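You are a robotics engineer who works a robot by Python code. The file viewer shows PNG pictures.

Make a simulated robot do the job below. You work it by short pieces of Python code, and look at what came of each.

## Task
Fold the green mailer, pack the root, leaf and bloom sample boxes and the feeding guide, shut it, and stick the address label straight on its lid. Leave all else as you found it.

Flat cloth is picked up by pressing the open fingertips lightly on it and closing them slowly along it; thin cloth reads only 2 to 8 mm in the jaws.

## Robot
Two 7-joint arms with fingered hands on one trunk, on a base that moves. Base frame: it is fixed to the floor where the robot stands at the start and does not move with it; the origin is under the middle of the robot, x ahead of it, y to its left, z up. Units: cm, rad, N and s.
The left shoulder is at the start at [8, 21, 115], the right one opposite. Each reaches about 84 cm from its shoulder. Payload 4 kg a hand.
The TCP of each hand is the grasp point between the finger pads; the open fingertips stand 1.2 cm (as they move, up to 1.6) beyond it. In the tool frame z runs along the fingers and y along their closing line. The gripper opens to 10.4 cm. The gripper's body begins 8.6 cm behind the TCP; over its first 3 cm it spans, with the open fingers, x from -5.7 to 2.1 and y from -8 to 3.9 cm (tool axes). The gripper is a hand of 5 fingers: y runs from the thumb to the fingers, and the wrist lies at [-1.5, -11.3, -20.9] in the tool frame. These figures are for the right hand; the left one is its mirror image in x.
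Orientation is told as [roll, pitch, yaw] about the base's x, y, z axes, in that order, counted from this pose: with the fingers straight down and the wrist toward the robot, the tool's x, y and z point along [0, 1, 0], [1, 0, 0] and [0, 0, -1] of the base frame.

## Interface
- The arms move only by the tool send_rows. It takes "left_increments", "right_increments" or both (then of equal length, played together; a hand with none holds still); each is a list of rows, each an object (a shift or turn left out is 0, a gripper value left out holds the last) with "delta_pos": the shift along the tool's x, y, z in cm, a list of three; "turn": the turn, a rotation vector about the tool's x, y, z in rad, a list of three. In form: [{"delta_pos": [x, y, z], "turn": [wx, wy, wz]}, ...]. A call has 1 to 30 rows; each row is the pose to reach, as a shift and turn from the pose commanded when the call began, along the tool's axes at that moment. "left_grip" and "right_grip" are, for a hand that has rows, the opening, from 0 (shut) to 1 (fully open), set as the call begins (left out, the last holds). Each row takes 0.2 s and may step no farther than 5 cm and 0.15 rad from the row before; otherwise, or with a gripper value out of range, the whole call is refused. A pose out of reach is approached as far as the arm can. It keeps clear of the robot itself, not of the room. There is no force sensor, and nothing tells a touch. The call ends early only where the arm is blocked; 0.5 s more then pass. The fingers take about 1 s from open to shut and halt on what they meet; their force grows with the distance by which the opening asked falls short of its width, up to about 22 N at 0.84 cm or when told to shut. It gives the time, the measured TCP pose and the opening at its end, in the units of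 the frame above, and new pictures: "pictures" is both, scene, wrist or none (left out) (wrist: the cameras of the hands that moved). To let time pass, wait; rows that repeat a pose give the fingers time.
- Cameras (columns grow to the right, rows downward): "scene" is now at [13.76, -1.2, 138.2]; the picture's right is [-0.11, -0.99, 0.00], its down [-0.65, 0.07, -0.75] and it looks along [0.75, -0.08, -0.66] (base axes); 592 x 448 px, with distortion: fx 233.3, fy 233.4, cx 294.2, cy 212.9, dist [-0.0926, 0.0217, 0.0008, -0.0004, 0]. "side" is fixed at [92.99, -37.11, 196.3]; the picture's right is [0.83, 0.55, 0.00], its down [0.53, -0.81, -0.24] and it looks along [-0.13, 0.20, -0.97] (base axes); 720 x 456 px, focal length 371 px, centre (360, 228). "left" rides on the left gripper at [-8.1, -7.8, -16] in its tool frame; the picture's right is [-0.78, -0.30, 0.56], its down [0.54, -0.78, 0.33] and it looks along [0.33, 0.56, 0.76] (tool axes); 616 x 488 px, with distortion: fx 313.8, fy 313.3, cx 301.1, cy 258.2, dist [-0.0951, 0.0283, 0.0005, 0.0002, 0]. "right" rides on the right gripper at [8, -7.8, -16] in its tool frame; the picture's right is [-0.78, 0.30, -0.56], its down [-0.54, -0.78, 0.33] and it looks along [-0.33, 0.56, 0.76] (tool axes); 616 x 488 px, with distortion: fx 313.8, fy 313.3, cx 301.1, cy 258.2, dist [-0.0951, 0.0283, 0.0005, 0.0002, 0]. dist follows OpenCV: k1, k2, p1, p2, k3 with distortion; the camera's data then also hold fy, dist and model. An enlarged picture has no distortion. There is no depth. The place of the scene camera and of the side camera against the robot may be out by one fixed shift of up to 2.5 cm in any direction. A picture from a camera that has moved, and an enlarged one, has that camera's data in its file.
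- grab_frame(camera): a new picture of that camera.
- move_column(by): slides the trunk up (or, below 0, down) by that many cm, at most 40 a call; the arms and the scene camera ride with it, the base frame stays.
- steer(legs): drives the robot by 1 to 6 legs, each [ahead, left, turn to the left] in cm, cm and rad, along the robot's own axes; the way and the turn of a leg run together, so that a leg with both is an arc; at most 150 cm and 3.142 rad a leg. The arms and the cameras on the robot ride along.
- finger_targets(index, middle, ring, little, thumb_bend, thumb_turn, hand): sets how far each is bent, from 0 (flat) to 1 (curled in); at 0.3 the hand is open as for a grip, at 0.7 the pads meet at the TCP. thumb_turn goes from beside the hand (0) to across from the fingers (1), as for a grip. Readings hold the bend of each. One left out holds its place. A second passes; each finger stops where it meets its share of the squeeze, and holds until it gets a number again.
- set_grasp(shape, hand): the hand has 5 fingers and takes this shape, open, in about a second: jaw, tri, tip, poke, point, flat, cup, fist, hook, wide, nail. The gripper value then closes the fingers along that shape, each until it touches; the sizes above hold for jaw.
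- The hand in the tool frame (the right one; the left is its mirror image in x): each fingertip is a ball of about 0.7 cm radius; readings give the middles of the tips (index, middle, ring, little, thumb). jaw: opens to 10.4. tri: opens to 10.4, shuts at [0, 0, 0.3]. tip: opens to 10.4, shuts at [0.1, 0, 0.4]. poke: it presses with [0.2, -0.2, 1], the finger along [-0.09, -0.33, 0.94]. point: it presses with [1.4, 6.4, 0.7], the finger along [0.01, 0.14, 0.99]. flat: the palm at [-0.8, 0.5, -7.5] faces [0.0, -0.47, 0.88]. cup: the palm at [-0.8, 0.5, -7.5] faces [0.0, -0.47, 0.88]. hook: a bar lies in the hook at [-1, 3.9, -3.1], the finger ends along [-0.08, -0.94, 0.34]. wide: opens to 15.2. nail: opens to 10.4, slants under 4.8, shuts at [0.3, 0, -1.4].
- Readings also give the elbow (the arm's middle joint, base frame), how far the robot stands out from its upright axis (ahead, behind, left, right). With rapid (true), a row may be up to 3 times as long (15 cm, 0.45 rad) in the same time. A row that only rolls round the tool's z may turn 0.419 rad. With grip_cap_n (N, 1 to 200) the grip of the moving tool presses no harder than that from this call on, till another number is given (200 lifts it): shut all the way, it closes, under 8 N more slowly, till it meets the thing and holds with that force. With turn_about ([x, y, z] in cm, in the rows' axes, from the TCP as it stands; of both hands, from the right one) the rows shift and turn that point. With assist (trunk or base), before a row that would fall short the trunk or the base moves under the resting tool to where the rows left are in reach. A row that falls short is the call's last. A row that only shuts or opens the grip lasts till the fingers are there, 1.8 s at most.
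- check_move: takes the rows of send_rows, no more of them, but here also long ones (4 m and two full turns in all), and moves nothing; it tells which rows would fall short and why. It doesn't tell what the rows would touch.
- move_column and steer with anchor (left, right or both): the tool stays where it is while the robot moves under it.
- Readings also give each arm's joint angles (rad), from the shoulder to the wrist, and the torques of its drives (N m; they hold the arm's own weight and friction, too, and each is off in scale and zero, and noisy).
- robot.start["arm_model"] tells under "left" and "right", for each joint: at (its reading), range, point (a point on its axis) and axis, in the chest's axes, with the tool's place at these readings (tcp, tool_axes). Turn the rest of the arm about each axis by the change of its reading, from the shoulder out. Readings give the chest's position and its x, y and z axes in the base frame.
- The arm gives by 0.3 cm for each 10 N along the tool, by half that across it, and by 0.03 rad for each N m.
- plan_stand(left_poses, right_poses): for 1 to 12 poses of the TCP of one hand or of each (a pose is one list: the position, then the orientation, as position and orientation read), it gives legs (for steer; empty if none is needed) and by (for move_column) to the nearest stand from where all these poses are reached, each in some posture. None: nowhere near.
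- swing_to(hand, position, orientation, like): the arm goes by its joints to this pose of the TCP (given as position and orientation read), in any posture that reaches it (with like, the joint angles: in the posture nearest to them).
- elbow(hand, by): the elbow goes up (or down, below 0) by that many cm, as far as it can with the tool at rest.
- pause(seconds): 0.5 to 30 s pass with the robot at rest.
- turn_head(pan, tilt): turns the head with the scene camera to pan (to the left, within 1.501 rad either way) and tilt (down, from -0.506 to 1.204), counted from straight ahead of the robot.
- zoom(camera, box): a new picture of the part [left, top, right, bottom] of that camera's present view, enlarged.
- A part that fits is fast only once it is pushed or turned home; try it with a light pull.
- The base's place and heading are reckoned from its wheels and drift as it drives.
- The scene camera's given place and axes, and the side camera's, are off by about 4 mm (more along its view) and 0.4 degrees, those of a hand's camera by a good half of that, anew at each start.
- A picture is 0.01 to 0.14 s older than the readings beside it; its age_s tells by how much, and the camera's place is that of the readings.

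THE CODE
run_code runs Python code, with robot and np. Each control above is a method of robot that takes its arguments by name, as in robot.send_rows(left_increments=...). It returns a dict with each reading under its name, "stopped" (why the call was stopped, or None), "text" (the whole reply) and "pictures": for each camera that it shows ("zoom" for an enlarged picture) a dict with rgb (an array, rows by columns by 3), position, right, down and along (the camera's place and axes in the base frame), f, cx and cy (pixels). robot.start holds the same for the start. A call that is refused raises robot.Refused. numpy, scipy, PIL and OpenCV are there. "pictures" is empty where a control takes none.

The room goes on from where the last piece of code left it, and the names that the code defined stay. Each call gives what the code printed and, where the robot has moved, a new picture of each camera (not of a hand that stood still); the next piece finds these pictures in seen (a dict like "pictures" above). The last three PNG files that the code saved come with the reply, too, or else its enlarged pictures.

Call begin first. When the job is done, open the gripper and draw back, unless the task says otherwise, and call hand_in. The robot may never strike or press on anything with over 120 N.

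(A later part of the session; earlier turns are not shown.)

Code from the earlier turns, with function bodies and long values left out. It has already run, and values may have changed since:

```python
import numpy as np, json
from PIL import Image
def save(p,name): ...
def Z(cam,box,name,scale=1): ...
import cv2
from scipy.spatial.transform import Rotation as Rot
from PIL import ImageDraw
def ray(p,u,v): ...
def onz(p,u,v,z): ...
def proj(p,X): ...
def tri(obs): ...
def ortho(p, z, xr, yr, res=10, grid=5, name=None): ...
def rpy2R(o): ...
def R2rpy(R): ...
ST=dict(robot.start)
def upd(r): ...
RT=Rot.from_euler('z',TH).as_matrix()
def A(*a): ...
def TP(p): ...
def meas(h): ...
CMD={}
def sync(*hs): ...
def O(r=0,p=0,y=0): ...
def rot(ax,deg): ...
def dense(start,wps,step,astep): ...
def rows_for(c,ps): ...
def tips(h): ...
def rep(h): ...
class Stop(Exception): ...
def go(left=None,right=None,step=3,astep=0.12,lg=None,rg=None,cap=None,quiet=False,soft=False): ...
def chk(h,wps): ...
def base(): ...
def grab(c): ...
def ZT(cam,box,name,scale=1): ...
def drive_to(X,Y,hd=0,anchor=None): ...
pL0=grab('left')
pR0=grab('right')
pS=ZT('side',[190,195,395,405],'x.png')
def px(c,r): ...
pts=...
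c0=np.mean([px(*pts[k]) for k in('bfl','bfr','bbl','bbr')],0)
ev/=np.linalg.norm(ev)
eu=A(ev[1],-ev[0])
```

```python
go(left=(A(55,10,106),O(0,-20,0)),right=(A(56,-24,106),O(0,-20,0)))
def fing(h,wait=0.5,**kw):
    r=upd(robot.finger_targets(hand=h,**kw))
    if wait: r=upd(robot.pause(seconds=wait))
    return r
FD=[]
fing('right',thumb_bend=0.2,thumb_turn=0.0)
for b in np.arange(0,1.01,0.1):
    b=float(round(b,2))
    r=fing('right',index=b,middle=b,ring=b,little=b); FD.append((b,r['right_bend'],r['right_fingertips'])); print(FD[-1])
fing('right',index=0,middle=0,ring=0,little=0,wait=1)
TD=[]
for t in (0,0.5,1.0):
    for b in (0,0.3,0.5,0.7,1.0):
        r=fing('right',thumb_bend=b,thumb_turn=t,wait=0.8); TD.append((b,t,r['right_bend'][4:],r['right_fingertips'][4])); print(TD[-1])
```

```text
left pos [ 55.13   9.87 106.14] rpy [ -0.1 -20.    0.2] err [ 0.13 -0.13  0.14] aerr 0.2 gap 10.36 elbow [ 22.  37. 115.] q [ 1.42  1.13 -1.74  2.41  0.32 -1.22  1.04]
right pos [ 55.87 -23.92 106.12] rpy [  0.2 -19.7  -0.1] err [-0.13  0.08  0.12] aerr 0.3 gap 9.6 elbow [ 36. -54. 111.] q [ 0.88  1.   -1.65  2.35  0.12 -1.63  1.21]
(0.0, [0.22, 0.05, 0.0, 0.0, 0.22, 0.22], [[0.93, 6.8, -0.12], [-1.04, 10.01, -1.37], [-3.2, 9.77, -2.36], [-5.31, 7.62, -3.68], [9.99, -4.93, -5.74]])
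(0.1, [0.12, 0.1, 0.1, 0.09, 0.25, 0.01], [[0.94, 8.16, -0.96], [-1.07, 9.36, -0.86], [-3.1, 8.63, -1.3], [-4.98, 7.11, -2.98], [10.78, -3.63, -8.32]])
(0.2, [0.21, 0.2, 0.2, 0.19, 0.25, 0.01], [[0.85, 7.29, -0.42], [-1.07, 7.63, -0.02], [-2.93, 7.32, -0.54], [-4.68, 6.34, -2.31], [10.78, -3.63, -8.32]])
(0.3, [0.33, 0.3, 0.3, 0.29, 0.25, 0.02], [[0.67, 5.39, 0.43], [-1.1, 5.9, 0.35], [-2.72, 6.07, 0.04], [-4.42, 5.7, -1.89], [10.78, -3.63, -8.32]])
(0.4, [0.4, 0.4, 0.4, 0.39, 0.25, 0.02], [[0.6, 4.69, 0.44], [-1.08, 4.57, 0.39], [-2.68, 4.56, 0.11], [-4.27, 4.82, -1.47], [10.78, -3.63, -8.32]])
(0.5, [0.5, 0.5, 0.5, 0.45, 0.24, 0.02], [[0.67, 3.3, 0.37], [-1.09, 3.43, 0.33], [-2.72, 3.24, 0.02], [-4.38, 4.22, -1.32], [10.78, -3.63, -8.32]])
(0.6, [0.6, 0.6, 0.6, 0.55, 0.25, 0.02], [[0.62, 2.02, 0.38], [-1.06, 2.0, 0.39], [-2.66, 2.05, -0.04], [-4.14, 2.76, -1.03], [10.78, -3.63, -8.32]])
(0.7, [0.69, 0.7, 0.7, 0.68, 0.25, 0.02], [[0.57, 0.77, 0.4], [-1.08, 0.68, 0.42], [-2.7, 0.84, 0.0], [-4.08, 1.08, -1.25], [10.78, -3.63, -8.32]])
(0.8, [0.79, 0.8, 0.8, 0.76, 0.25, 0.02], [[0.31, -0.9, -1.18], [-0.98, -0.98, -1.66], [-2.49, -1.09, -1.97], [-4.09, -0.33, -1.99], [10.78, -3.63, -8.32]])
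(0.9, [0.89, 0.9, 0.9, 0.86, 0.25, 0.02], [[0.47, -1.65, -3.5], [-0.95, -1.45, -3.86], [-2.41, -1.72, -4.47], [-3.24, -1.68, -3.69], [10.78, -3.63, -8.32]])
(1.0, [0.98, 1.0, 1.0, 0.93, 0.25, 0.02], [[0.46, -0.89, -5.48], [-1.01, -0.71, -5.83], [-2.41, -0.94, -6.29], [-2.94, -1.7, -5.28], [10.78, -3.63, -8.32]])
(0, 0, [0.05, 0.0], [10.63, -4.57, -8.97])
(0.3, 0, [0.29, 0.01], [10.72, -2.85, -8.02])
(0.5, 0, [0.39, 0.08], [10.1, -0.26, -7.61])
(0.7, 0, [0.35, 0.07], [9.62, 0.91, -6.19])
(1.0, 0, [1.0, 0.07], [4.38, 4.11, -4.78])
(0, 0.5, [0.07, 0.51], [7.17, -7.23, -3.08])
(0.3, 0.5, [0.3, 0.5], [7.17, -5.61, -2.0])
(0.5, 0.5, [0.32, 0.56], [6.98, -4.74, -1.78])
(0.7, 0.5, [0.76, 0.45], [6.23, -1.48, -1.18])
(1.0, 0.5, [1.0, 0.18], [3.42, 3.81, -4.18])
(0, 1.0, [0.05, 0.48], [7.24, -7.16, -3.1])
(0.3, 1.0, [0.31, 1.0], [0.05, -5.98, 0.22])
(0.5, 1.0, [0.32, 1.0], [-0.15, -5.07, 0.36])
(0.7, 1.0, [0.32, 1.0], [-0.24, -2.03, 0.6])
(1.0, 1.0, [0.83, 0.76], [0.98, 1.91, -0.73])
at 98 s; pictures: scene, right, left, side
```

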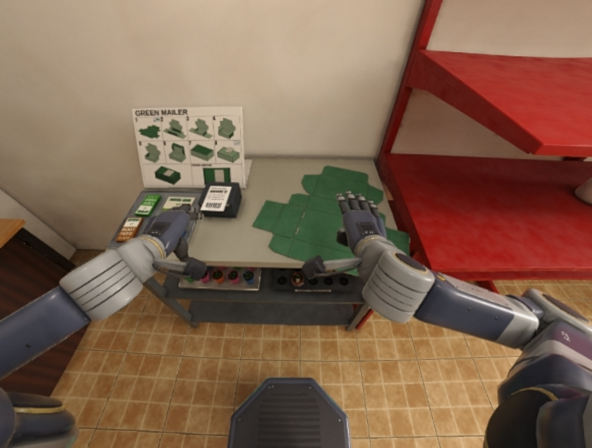

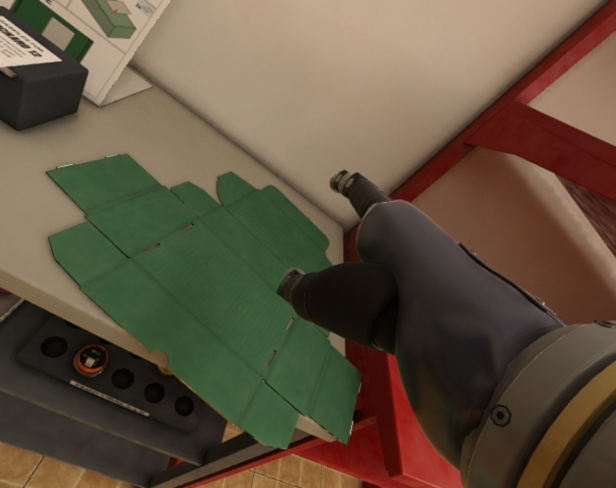

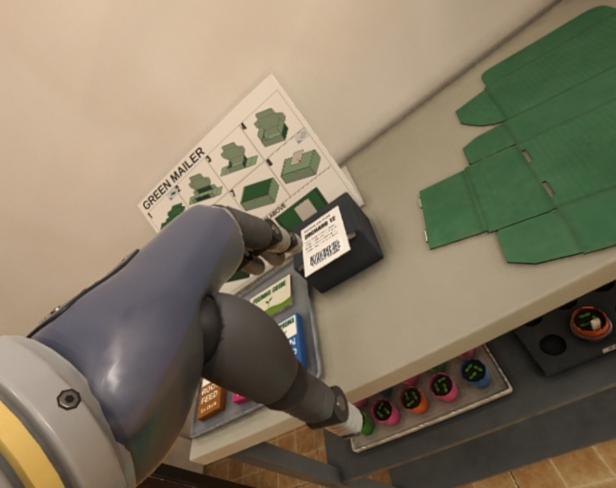

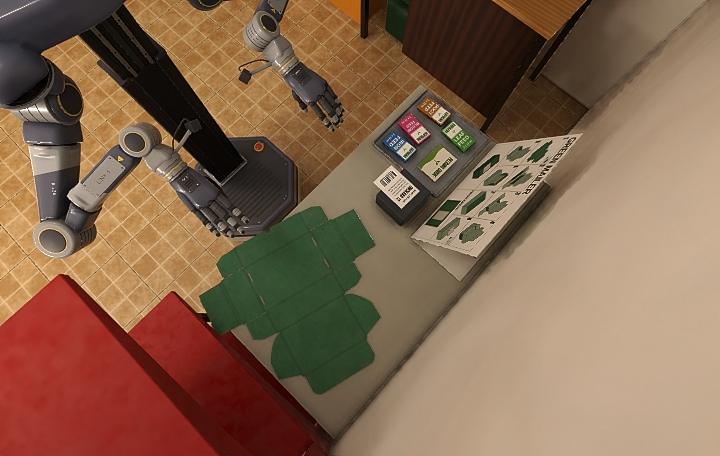

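```python
go(left=(A(52,22,108),O(0,-20,0)),right=(A(58,-14,122),O(0,0,80)@rot('y',0)))
p,R=meas('right'); R=rot('y',25)@R
go(right=(A(56,-12,124),R))
def toolview(h,cam,res=22,plane='x',off=0.5,yr=(-16,13),zr=(-22,4)):
    p,R=meas(h)
    c=grab(cam)
    def pt(a,b): return p+R@A(off,a,b)
    uv=proj(c,[pt(a,b) for a in yr for b in zr]); lo=uv.min(0);hi=uv.max(0)
    H,W=c['rgb'].shape[:2]
    z=ZT(cam,[int(max(0,lo[0])),int(max(0,lo[1])),int(min(W,hi[0])),int(min(H,hi[1]))],'/tmp/t.png')
    ys=np.arange(yr[0],yr[1],1/res);zs=np.arange(zr[0],zr[1],1/res)
    Zz,Yy=np.meshgrid(zs,ys,indexing='ij')
    P=p+np.stack([np.full(Yy.size,off),Yy.ravel(),Zz.ravel()],1)@R.T
    uv=proj(z,P).reshape(Yy.shape+(2,)).astype(np.float32)
    im=Image.fromarray(np.clip(cv2.remap(np.asarray(z['rgb']).astype(np.uint8),uv[...,0],uv[...,1],cv2.INTER_CUBIC)*1.6,0,255).astype(np.uint8))
    d=ImageDraw.Draw(im,'RGBA')
    for a in range(yr[0],yr[1],2): d.line([((a-yr[0])*res,0),((a-yr[0])*res,im.height)],fill=(255,255,0,50)); d.text(((a-yr[0])*res,0),str(a),fill=(0,255,255,255))
    for b in range(zr[0],zr[1],2): d.line([(0,(b-zr[0])*res),(im.width,(b-zr[0])*res)],fill=(255,255,0,50)); d.text((0,(b-zr[0])*res),str(b),fill=(0,255,255,255))
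    for t in ST[h+'_fingertips']:
        x,y=(t[1]-yr[0])*res,(t[2]-zr[0])*res; d.ellipse([x-2,y-2,x+2,y+2],fill=(255,0,0,255))
    return im
def shape(h,s,wait=1.5):
    upd(robot.set_grasp(shape=s,hand=h)); 
    if wait: upd(robot.pause(seconds=wait))
def mont(ims,name,cols=2):
    w=max(i.width for i in ims);h=max(i.height for i in ims);rows=(len(ims)+cols-1)//cols
    M=Image.new('RGB',(w*cols,h*rows))
    for k,i in enumerate(ims): M.paste(i,((k%cols)*w,(k//cols)*h))
    M.save(name)
ims=[]
for s_ in('jaw','poke','point','flat'):
    shape('right',s_); print(s_,ST['right_bend'],ST['right_fingertips']); ims.append(toolview('right','scene'))
mont(ims,'a.png')
ims=[]
shape('right','nail'); print(ST['right_bend'],ST['right_fingertips']);ims.append(toolview('right','scene'))
go(right=CMD['right'],rg=0.0,quiet=True); upd(robot.pause(seconds=1)); print(ST['right_bend'],ST['right_fingertips']);ims.append(toolview('right','scene'))
shape('right','jaw'); go(right=CMD['right'],rg=0.0,quiet=True); upd(robot.pause(seconds=1)); print(ST['right_bend'],ST['right_fingertips']);ims.append(toolview('right','scene'))
shape('right','point'); fing('right',index=0.0,wait=2); print(ST['right_bend'],ST['right_fingertips']);ims.append(toolview('right','scene'))
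mont(ims,'b.png')
```

```text
left pos [ 51.94  22.03 108.14] rpy [ -0.1 -20.    0.2] err [-0.06  0.03  0.14] aerr 0.2 gap 10.36 elbow [20. 17. 98.] q [ 1.46  0.31 -0.72  2.33  0.75 -1.59 -0.26]
right pos [ 58.   -13.91 122.01] rpy [ 0.2  0.2 80.2] err [-0.    0.09  0.01] aerr 0.4 gap 5.03 elbow [ 47. -47. 126.] q [ 0.47  1.57 -0.97  1.52  1.75 -1.56 -0.29]
right pos [ 56.05 -11.97 124.02] rpy [24.8  4.4 81.5] err [0.05 0.03 0.02] aerr 0.3 gap 5.04 elbow [ 48. -43. 127.] q [ 0.31  1.6  -0.97  1.19  1.98 -1.75 -0.18]
jaw [0.31, 0.3, 0.3, 0.33, 0.33, 0.97] [[0.57, 5.65, 0.28], [-1.09, 5.93, 0.39], [-2.79, 5.96, -0.02], [-4.21, 5.38, -1.78], [-0.04, -5.92, 0.22]]
poke [0.71, 0.93, 0.95, 0.96, 1.0, 1.0] [[0.28, 0.03, 0.23], [-0.87, -0.44, -4.72], [-2.46, -0.71, -5.59], [-3.86, -0.86, -6.14], [0.62, -0.31, -4.14]]
point [0.29, 1.0, 1.0, 1.0, 0.98, 0.87] [[1.39, 6.22, -0.01], [-1.05, -0.7, -5.84], [-2.52, -0.87, -6.33], [-3.7, -0.99, -6.55], [1.85, 3.13, -2.67]]
flat [0.0, 0.0, 0.0, 0.0, 0.7, 0.0] [[1.22, 9.57, -2.55], [-1.07, 10.63, -2.14], [-3.25, 9.76, -2.35], [-5.51, 7.62, -3.62], [4.14, 5.59, -4.66]]
[0.3, 0.93, 0.95, 0.96, 0.34, 0.97] [[0.06, 5.94, 0.19], [-0.83, -0.42, -4.65], [-2.49, -0.74, -5.48], [-3.65, -0.81, -6.11], [-0.02, -5.85, 0.14]]
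[0.77, 1.0, 1.0, 1.0, 0.99, 1.0] [[0.49, 0.28, -1.38], [-0.89, -0.25, -5.91], [-2.48, -0.42, -6.5], [-3.63, -0.63, -6.97], [0.15, -0.64, -1.64]]
[0.64, 0.71, 0.71, 0.71, 0.7, 1.0] [[0.53, 1.35, 0.38], [-1.11, 0.29, 0.44], [-2.81, 0.42, 0.07], [-4.33, 0.6, -1.24], [0.03, -0.42, 0.28]]
[0.0, 1.0, 1.0, 1.0, 0.98, 0.87] [[1.23, 9.91, -2.81], [-0.94, -0.65, -5.68], [-2.52, -1.02, -6.31], [-3.66, -1.05, -6.72], [1.71, 2.97, -2.62]]
at 139 s; pictures: scene, right, left, side, a.png, t.png, b.png
```

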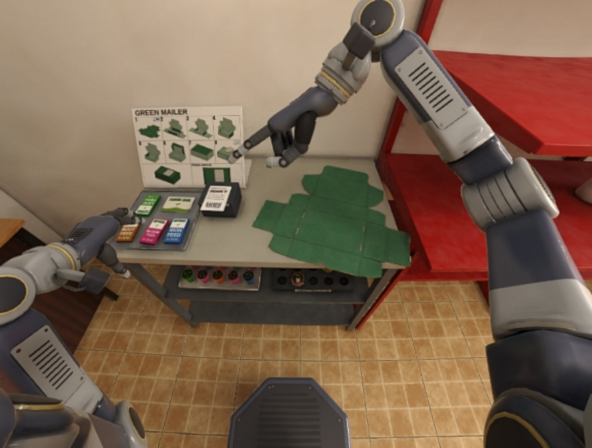

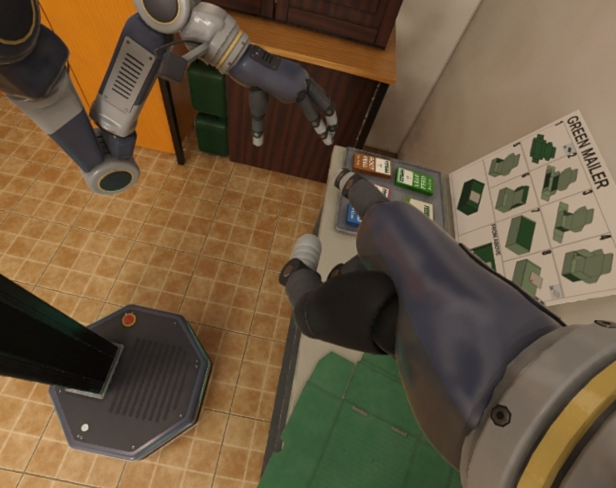

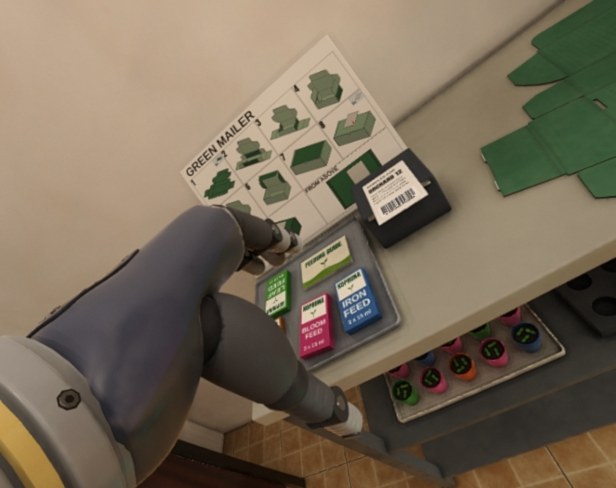

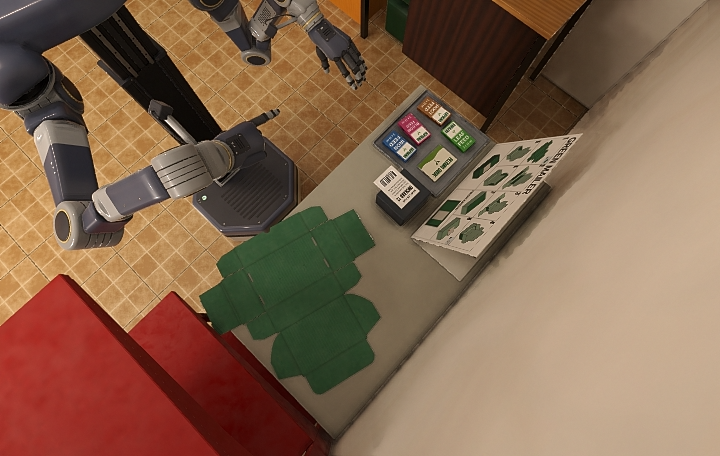

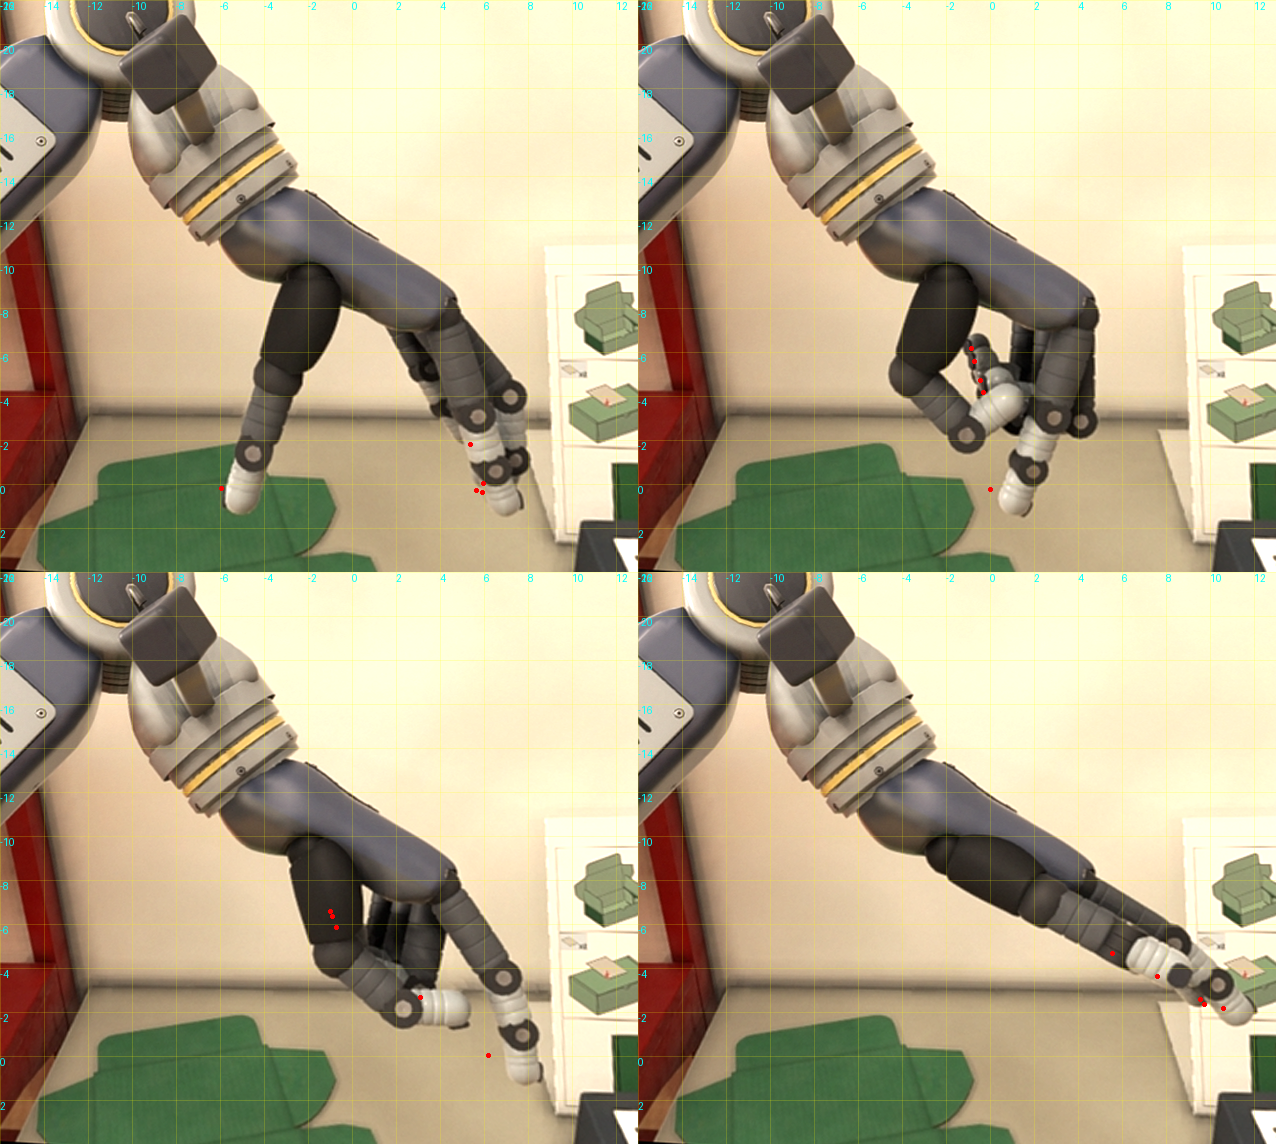

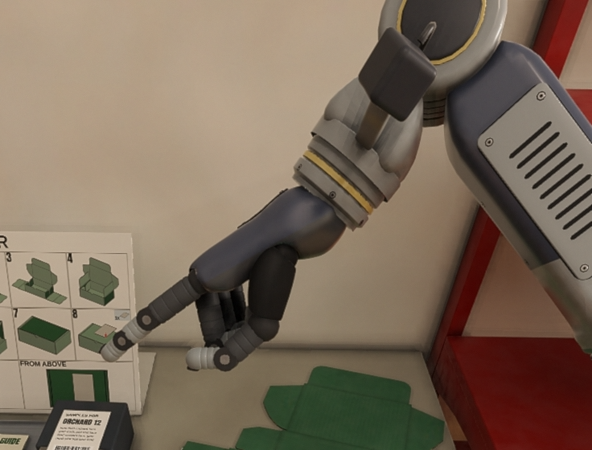

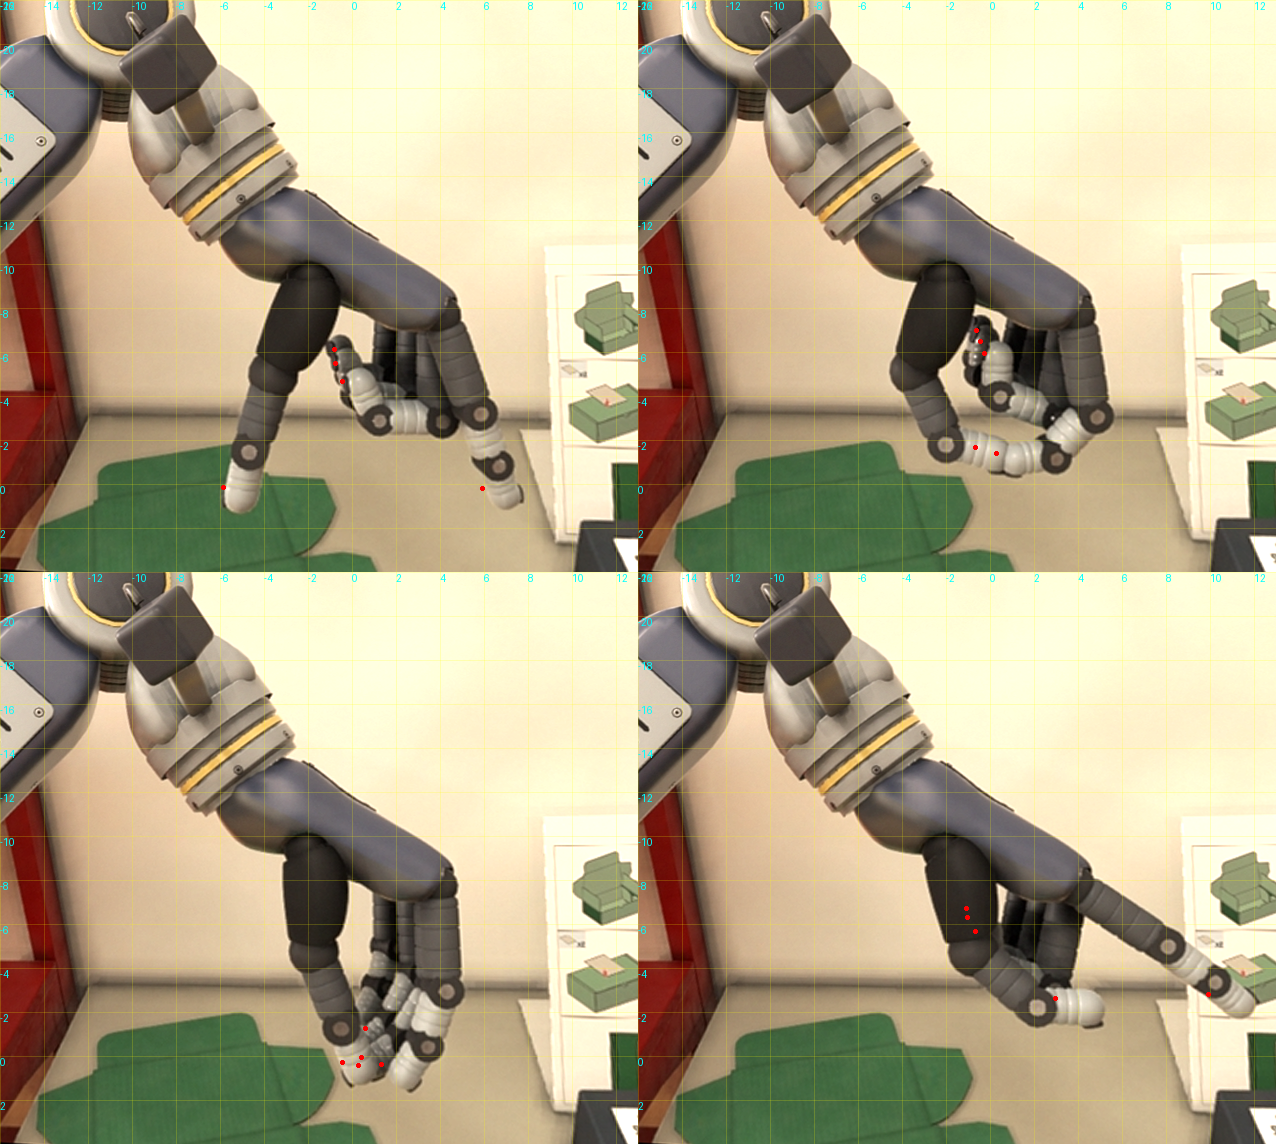

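```python
AM=robot.start['arm_model']
def fk(h,q=None):
    m=AM[h]; q=np.array(ST[h+'_joint angles'] if q is None else q); dq=q-np.array(m['at'])
    Rm=np.eye(3); t=np.zeros(3); pts=[];axs=[]
    for i in range(7):
        pt=Rm@np.array(m['point'][i])+t; ax=Rm@np.array(m['axis'][i]); ax/=np.linalg.norm(ax)
        pts.append(pt);axs.append(ax)
        Ri=Rot.from_rotvec(ax*dq[i]).as_matrix(); Rm=Ri@Rm; t=Ri@(t-pt)+pt
    tcp=Rm@np.array(m['tcp'])+t; Rt=Rm@np.array(m['tool_axes']).T
    C=RT.T@np.array(ST['chest axes']).T; c=RT.T@np.array(ST['chest position'])
    return np.array(pts)@C.T+c,np.array(axs)@C.T,C@tcp+c,C@Rt
def jac(h):
    P,Ax,t,_=fk(h); return np.array([np.cross(a,(t-p)/100) for p,a in zip(P,Ax)])  # 7x3
def dforce(h,tau0):
    return -np.linalg.lstsq(jac(h),np.array(ST[h+'_joint torques'])-tau0,rcond=None)[0]
print(fk('right')[2],meas('right')[0],fk('left')[2],meas('left')[0])
shape('right','jaw',0)
go(right=[(A(60,-20,112),O(0,0,30)),(A(74.5,-25.3,96),O(0,0,-16))],rg=1.0)
r=upd(robot.elbow(hand='left',by=15)); sync('left'); rep('left')
sync('right')
go(right=(A(74.5,-25.3,88.6),O(0,0,-16)),step=2); sync('right')
go(right=(A(74.5,-25.3,88.2),O(0,0,-16)))
tau0=np.array(ST['right_joint torques'])
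for z in np.arange(88.0,87.1,-0.15):
    go(right=(A(74.5,-25.3,z),O(0,0,-16)),quiet=True)
    e=meas('right')[0]-CMD['right'][0]; F=dforce('right',tau0)
    print('%.2f'%z,e,F,tips('right')[:,2])
    if F[2]>5: break
```

```text
[ 55.49 -12.03 124.07] [ 55.82 -11.97 123.84] [ 51.6   22.1  108.21] [ 51.94  22.04 108.12]
right pos [ 74.79 -25.55  96.13] rpy [ -0.3   0.1 -15.7] err [ 0.29 -0.25  0.13] aerr 0.4 gap 10.36 elbow [ 45. -48. 118.] q [ 0.49  1.25 -1.54  1.34  0.64 -1.28  1.24]
left pos [ 51.97  21.92 108.09] rpy [ -0.2 -20.2   0.3] err [0. 0. 0.] aerr 0.0 gap 10.36 elbow [ 37.   2. 104.] q [-0.33  0.68  1.33  2.33  0.23 -1.99 -0.98]
right pos [ 74.32 -25.13  88.67] rpy [  0.3  -0.1 -16.2] err [-0.18  0.17  0.07] aerr 0.4 gap 10.36 elbow [ 44. -47. 114.] q [ 0.47  1.12 -1.61  1.24  0.52 -1.15  1.3 ]
right pos [ 74.52 -25.43  88.05] rpy [ -0.1   0.  -16.2] err [ 0.02 -0.13 -0.15] aerr 0.2 gap 10.36 elbow [ 44. -47. 114.] q [ 0.46  1.13 -1.63  1.22  0.53 -1.13  1.31]
88.00 [-0.17 -0.19 -0.05] [ 1.36  0.6  -0.64] [87.68 87.6  88.   89.87 87.76]
87.85 [-0.06 -0.22 -0.13] [ 0.67 -0.01  0.39] [87.45 87.37 87.77 89.64 87.53]
87.70 [-0.12 -0.1   0.  ] [-0.34  0.02  0.46] [87.43 87.35 87.75 89.62 87.51]
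87.55 [-0.03 -0.07 -0.07] [ 1.05 -0.26  0.71] [87.21 87.09 87.53 89.4  87.29]
87.40 [-0.01 -0.08  0.04] [-0.1  -0.33  3.9 ] [87.2  87.08 87.52 89.39 87.22]
87.25 [ 0.   -0.17  0.01] [-1.6  -0.18  6.49] [87.04 86.92 87.36 89.23 87.02]
at 152 s; pictures: scene, right, side
```

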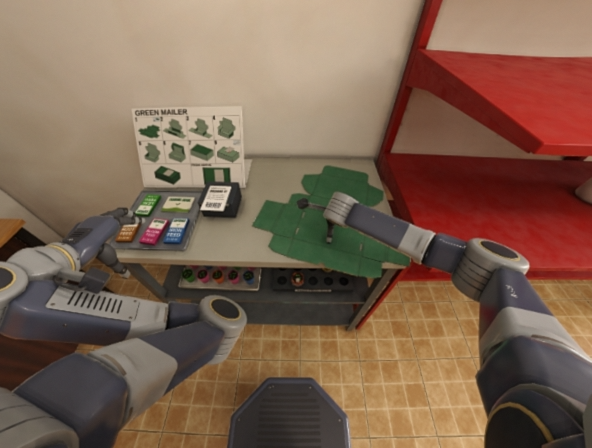

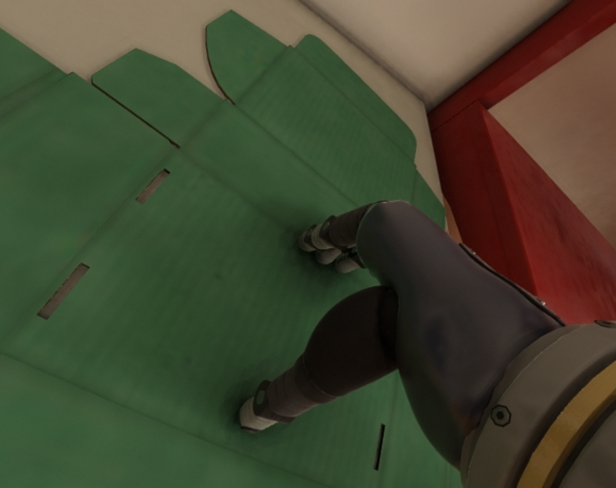

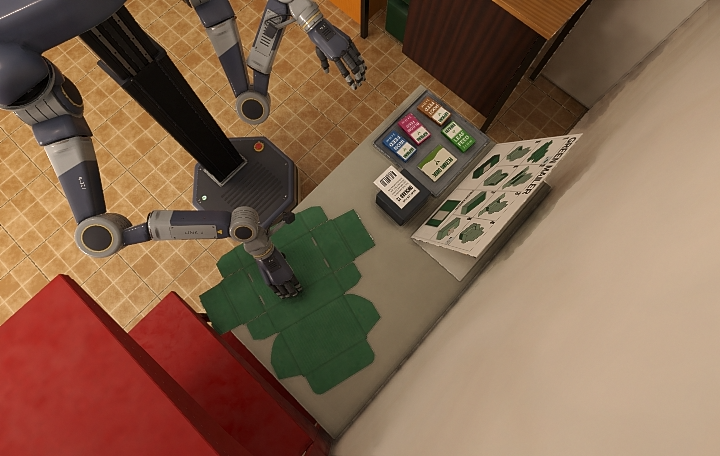

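```python
def swing(h,p,R,like=None):
    kw={'like':[float(x) for x in like]} if like is not None else {}
    r=upd(robot.swing_to(hand=h,position=[float(x) for x in RT@np.array(p,float)],orientation=[float(x) for x in R2rpy(RT@R)],**kw)); sync(h)
    if r['stopped']: print('STOP',r['stopped'])
    rep(h); return r
go(right=[(A(72,-21,87.22),O(0,0,-10)),(A(69.2,-17.05,87.22),O(0,0,0))],step=0.7,astep=0.03)
try: swing('left',A(55,16,108),O(0,-20,0),like=[1.2,1.1,-1.7,2.3,0.3,-1.3,1.1])
except robot.Refused as e: print(e)
pS=ZT('side',[190,175,410,395],'/tmp/x.png')
ortho(pS,86.4,(48,110),(-50,14),14,5,'a.png')
```

```text
right pos [ 69.32 -17.19  87.51] rpy [-0.2 -0.7 -0.4] err [ 0.12 -0.14  0.29] aerr 0.8 gap 10.35 elbow [ 44. -45. 113.] q [ 0.41  1.09 -1.7   1.38  0.47 -1.1   1.27]
left pos [ 55.06  16.03 108.01] rpy [ -0.2 -20.    0.1] err [0. 0. 0.] aerr 0.0 gap 10.36 elbow [ 15.  37. 117.] q [ 1.67  1.24 -1.63  2.37  0.62 -1.01  0.82]
at 162 s; pictures: scene, right, left, side, x.png, a.png
```

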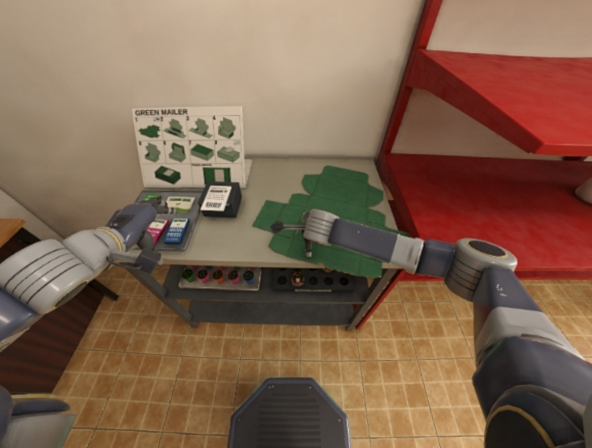

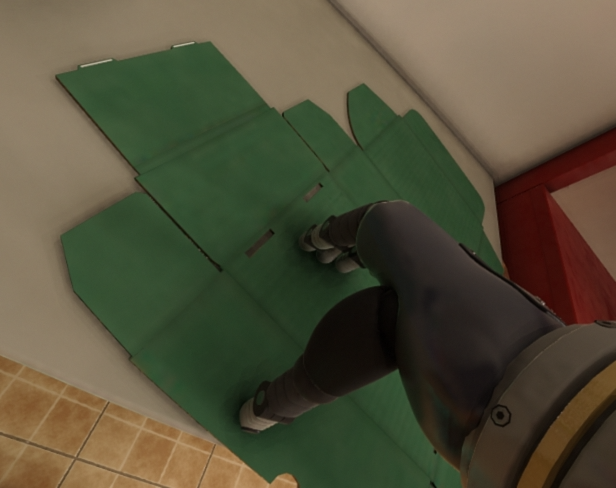

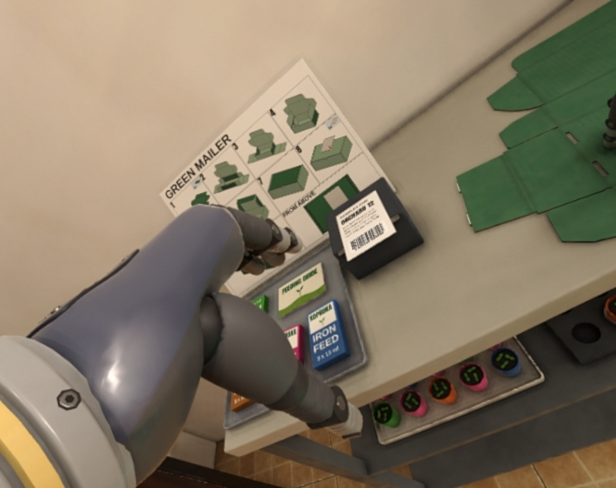

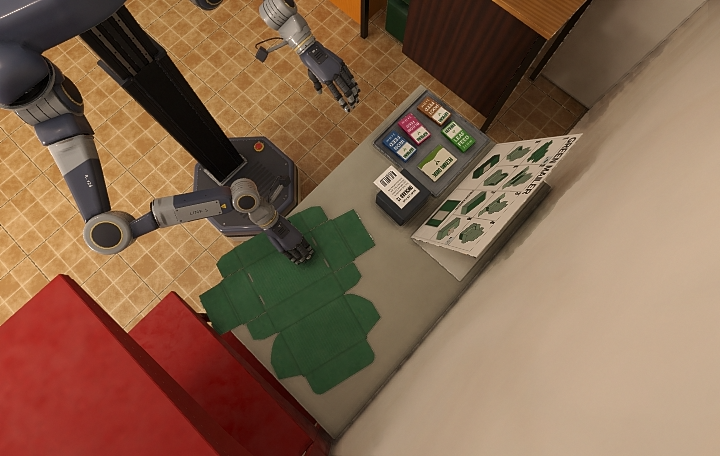

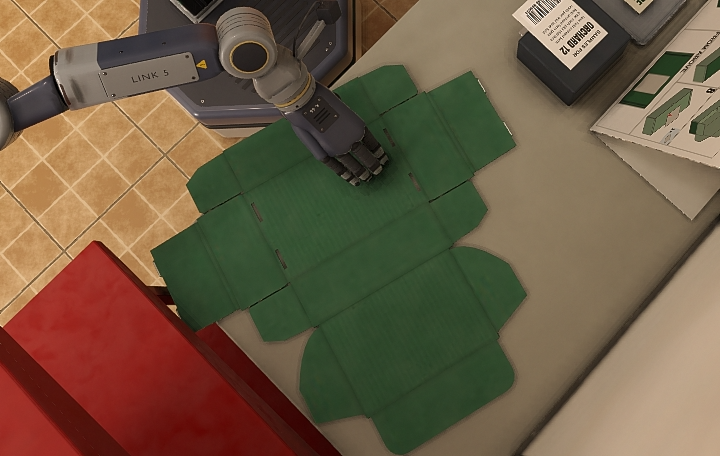

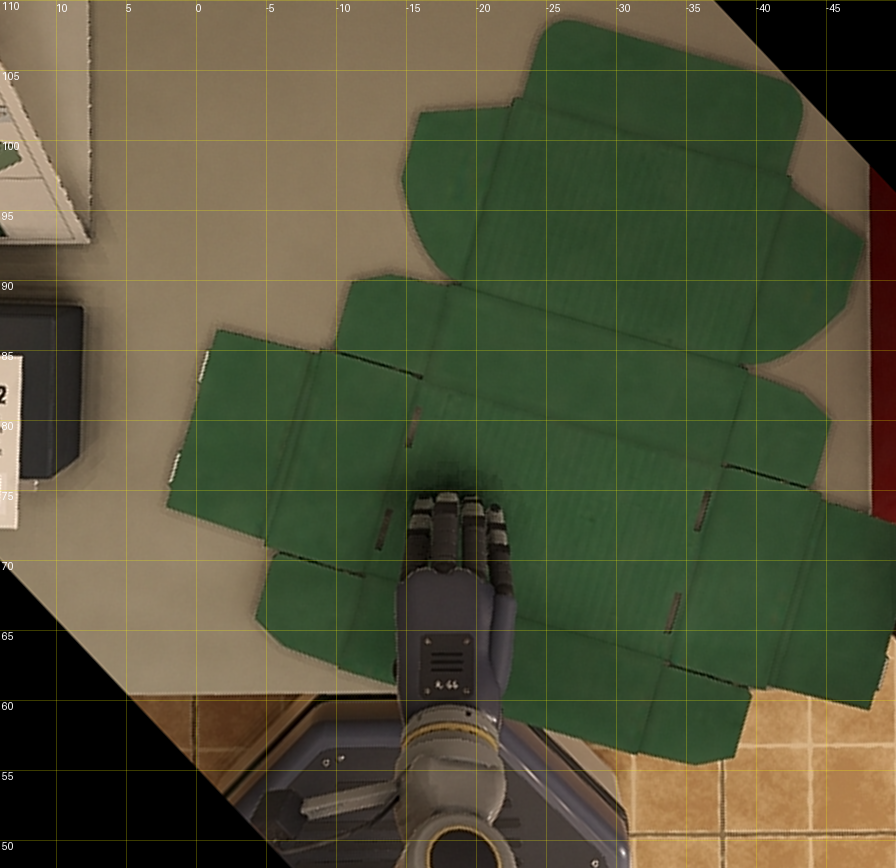

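```python
go(right=[(A(69.2,-17.05,92),O(0,0,0)),(A(56,-30,102),O(0,-25,0))],step=2)
upd(robot.move_column(by=-4)); sync()
drive_to(17,-12)
ZT0=86.3  # mid-plane of base
# ---- box model
def Hm(R=np.eye(3),t=(0,0,0)):
    M=np.eye(4);M[:3,:3]=R;M[:3,3]=t;return M
def hinge(pt,ax,deg):
    R=rot(ax,deg);pt=np.array(pt,float);return Hm(R,pt-R@pt)
U=7.3;VE=11.1;VS=11.45;HF=6.9;HB=7.1;LL=13.95;VL=10.3;HS=7.1;STR=0.7;HI=6.95
def panels(b):
    g=lambda k:b.get(k,0.)
    M0=Hm(rot('z',b['yaw']),(b['x'],b['y'],b.get('z',ZT0)))@Hm(rot('y',g('pitch'))@rot('x',g('roll')))
    P={}
    P['base']=(M0,[(-U,-VS),(U,-VS),(U,VS),(-U,VS)])
    Mf=M0@hinge((-U,0,0),'y',g('F')); P['F']=(Mf,[(-U,-VE),(-U-HF,-VE),(-U-HF,-1),(-U-HF+.9,0),(-U-HF,1),(-U-HF,VE),(-U,VE)])
    Mb=M0@hinge((U,0,0),'y',-g('B')); P['B']=(Mb,[(U,-VE),(U+HB,-VE),(U+HB,VE),(U,VE)])
    Ml=Mb@hinge((U+HB,0,0),'y',-g('L')); u0=U+HB;u1=u0+LL; P['L']=(Ml,[(u0,-VL),(u1,-VL),(u1,VL),(u0,VL)])
    Mt=Ml@hinge((u1,0,0),'y',-g('T')); P['T']=(Mt,[(u1,-9.75),(u1+4.6,-9.75),(u1+6,-9.2),(u1+6.6,-7.8),(u1+6.6,7.8),(u1+6,9.2),(u1+4.6,9.75),(u1,9.75)])
    for s,n in((1,'l'),(-1,'r')):
        P['EF'+n]=(Mf@hinge((0,s*VE,0),'x',s*g('EF'+n)),[(-7.5,s*VE),(-7.5,s*17.5),(-7.75,s*17.8),(-12.5,s*17.8),(-13.85,s*15.3),(-14.1,s*VE)])
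        P['EB'+n]=(Mb@hinge((0,s*VE,0),'x',s*g('EB'+n)),[(7.5,s*VE),(7.5,s*17.5),(7.75,s*17.8),(12.5,s*17.8),(13.85,s*15.3),(14.2,s*VE)])
        P['D'+n]=(Ml@hinge((0,s*VL,0),'x',s*g('D'+n)),[(14.7,s*VL),(15.3,s*12),(16.6,s*13.8),(18.5,s*15.4),(20.65,s*16.45),(25.6,s*16.45),(27.7,s*VL)])
        Ms=M0@hinge((0,s*VS,0),'x',s*g('S'+n)); v1=VS+HS
        P['S'+n]=(Ms,[(-U,s*VS),(-U,s*v1),(U,s*v1),(U,s*VS)])
        a=g('I'+n); a1=b.get('J'+n,a/2)
        Mj=Ms@hinge((0,s*v1,0),'x',s*a1); v2=v1+STR
        P['J'+n]=(Mj,[(-6.9,s*v1),(-6.9,s*v2),(6.9,s*v2),(6.9,s*v1)])
        Mi=Mj@hinge((0,s*v2,0),'x',s*(a-a1))
        P['I'+n]=(Mi,[(-6.9,s*v2),(-6.6,s*(v2+HI)),(6.6,s*(v2+HI)),(6.9,s*v2)])
    return P
def ppt(b,n,u,v,w=0): return (panels(b)[n][0]@A(u,v,w,1))[:3]
def Bp(u,v,w=0): return ppt(BOX,'base',u,v,w)
def Bo(r=0,p=0,y=0): return rot('z',BOX['yaw'])@O(r,p,y)
def overlay(p,b=None,name=None,scale=1.5,gain=1.3,only=None,hands=True):
    b=b or BOX
    im=Image.fromarray(np.clip(np.asarray(p['rgb'])*float(gain),0,255).astype(np.uint8)); im=im.resize((int(im.width*scale),int(im.height*scale)),Image.LANCZOS)
    d=ImageDraw.Draw(im,'RGBA')
    for n,(M,poly) in panels(b).items():
        if only is not None and n not in only: continue
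        q=np.array([(M@A(u,v,0,1))[:3] for u,v in poly+[poly[0]]])
        q=np.concatenate([np.linspace(q[i],q[i+1],5) for i in range(len(q)-1)])
        if ((q-p['position'])@p['along']).min()<2: continue
        d.line([tuple(x) for x in (proj(p,q)+0.5)*scale-0.5],fill=(255,255,0,150),width=1)
    if hands:
        for h in('left','right'):
            for t in tips(h):
                if (t-p['position'])@p['along']>2:
                    x,y=(proj(p,t)[0]+0.5)*scale-0.5; d.ellipse([x-2,y-2,x+2,y+2],fill=(255,0,0,255))
    if name: im.save(name)
    return im
OFF={'side':A(0.8,-0.2,0),'scene':A(0,0,0),'left':A(0,0,0),'right':A(0,0,0)}
DR={k:np.eye(3) for k in OFF}
def fixcam(p,c):
    q=TP(p); q['position']=q['position']+OFF[c]
    for k in('right','down','along'): q[k]=DR[c]@q[k]
    return q
def grab(c): return fixcam(robot.grab_frame(camera=c)['pictures'][c],c)
def look(c,ctr,rad):
    p=grab(c); H,W=p['rgb'].shape[:2]; ctr=np.array(ctr,float)
    uv=proj(p,ctr)[0]; r=rad*p['f']/max(3,(ctr-p['position'])@p['along']); rx=r*W/H
    box=[int(max(0,uv[0]-rx)),int(max(0,uv[1]-r)),int(min(W,uv[0]+rx)),int(min(H,uv[1]+r))]
    return fixcam(robot.zoom(camera=c,box=box)['pictures']['zoom'],c)
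BOX=dict(x=73.65,y=-25.0,yaw=-16.07)
go(left=(A(62,6,102),O(0,-15,-10)),right=(A(58,-38,102),O(0,-15,-5)))
V={c:look(c,Bp(8,0),27) for c in('side','scene')}; V['left']=grab('left'); V['right']=grab('right')
mont([overlay(V['side'],scale=1.3),overlay(V['scene'],scale=1.5)],'a.png')
mont([overlay(V['left']),overlay(V['right'])],'b.png')
```

```text
right pos [ 55.98 -29.83 101.99] rpy [  0.1 -24.7  -0.1] err [-0.02  0.17 -0.01] aerr 0.3 gap 10.39 elbow [ 28. -60. 117.] q [ 1.24  1.21 -2.08  2.35 -0.12 -1.23  1.48]
None (array([ 16.83, -12.1 ]), np.float64(0.5156620156177397))
left pos [ 62.04   5.85 102.05] rpy [  0.2 -15.  -10.1] err [ 0.04 -0.15  0.05] aerr 0.2 gap 10.36 elbow [ 33.  36. 113.] q [ 1.22  1.21 -1.61  2.28  0.56 -1.18  0.93]
right pos [ 58.02 -37.96 102.12] rpy [  0.1 -14.7  -4.6] err [0.02 0.04 0.12] aerr 0.5 gap 10.38 elbow [ 25. -63. 124.] q [ 1.52  1.58 -1.81  2.42  0.51 -1.02  1.34]
at 169 s; pictures: scene, right, left, side, a.png, b.png
```

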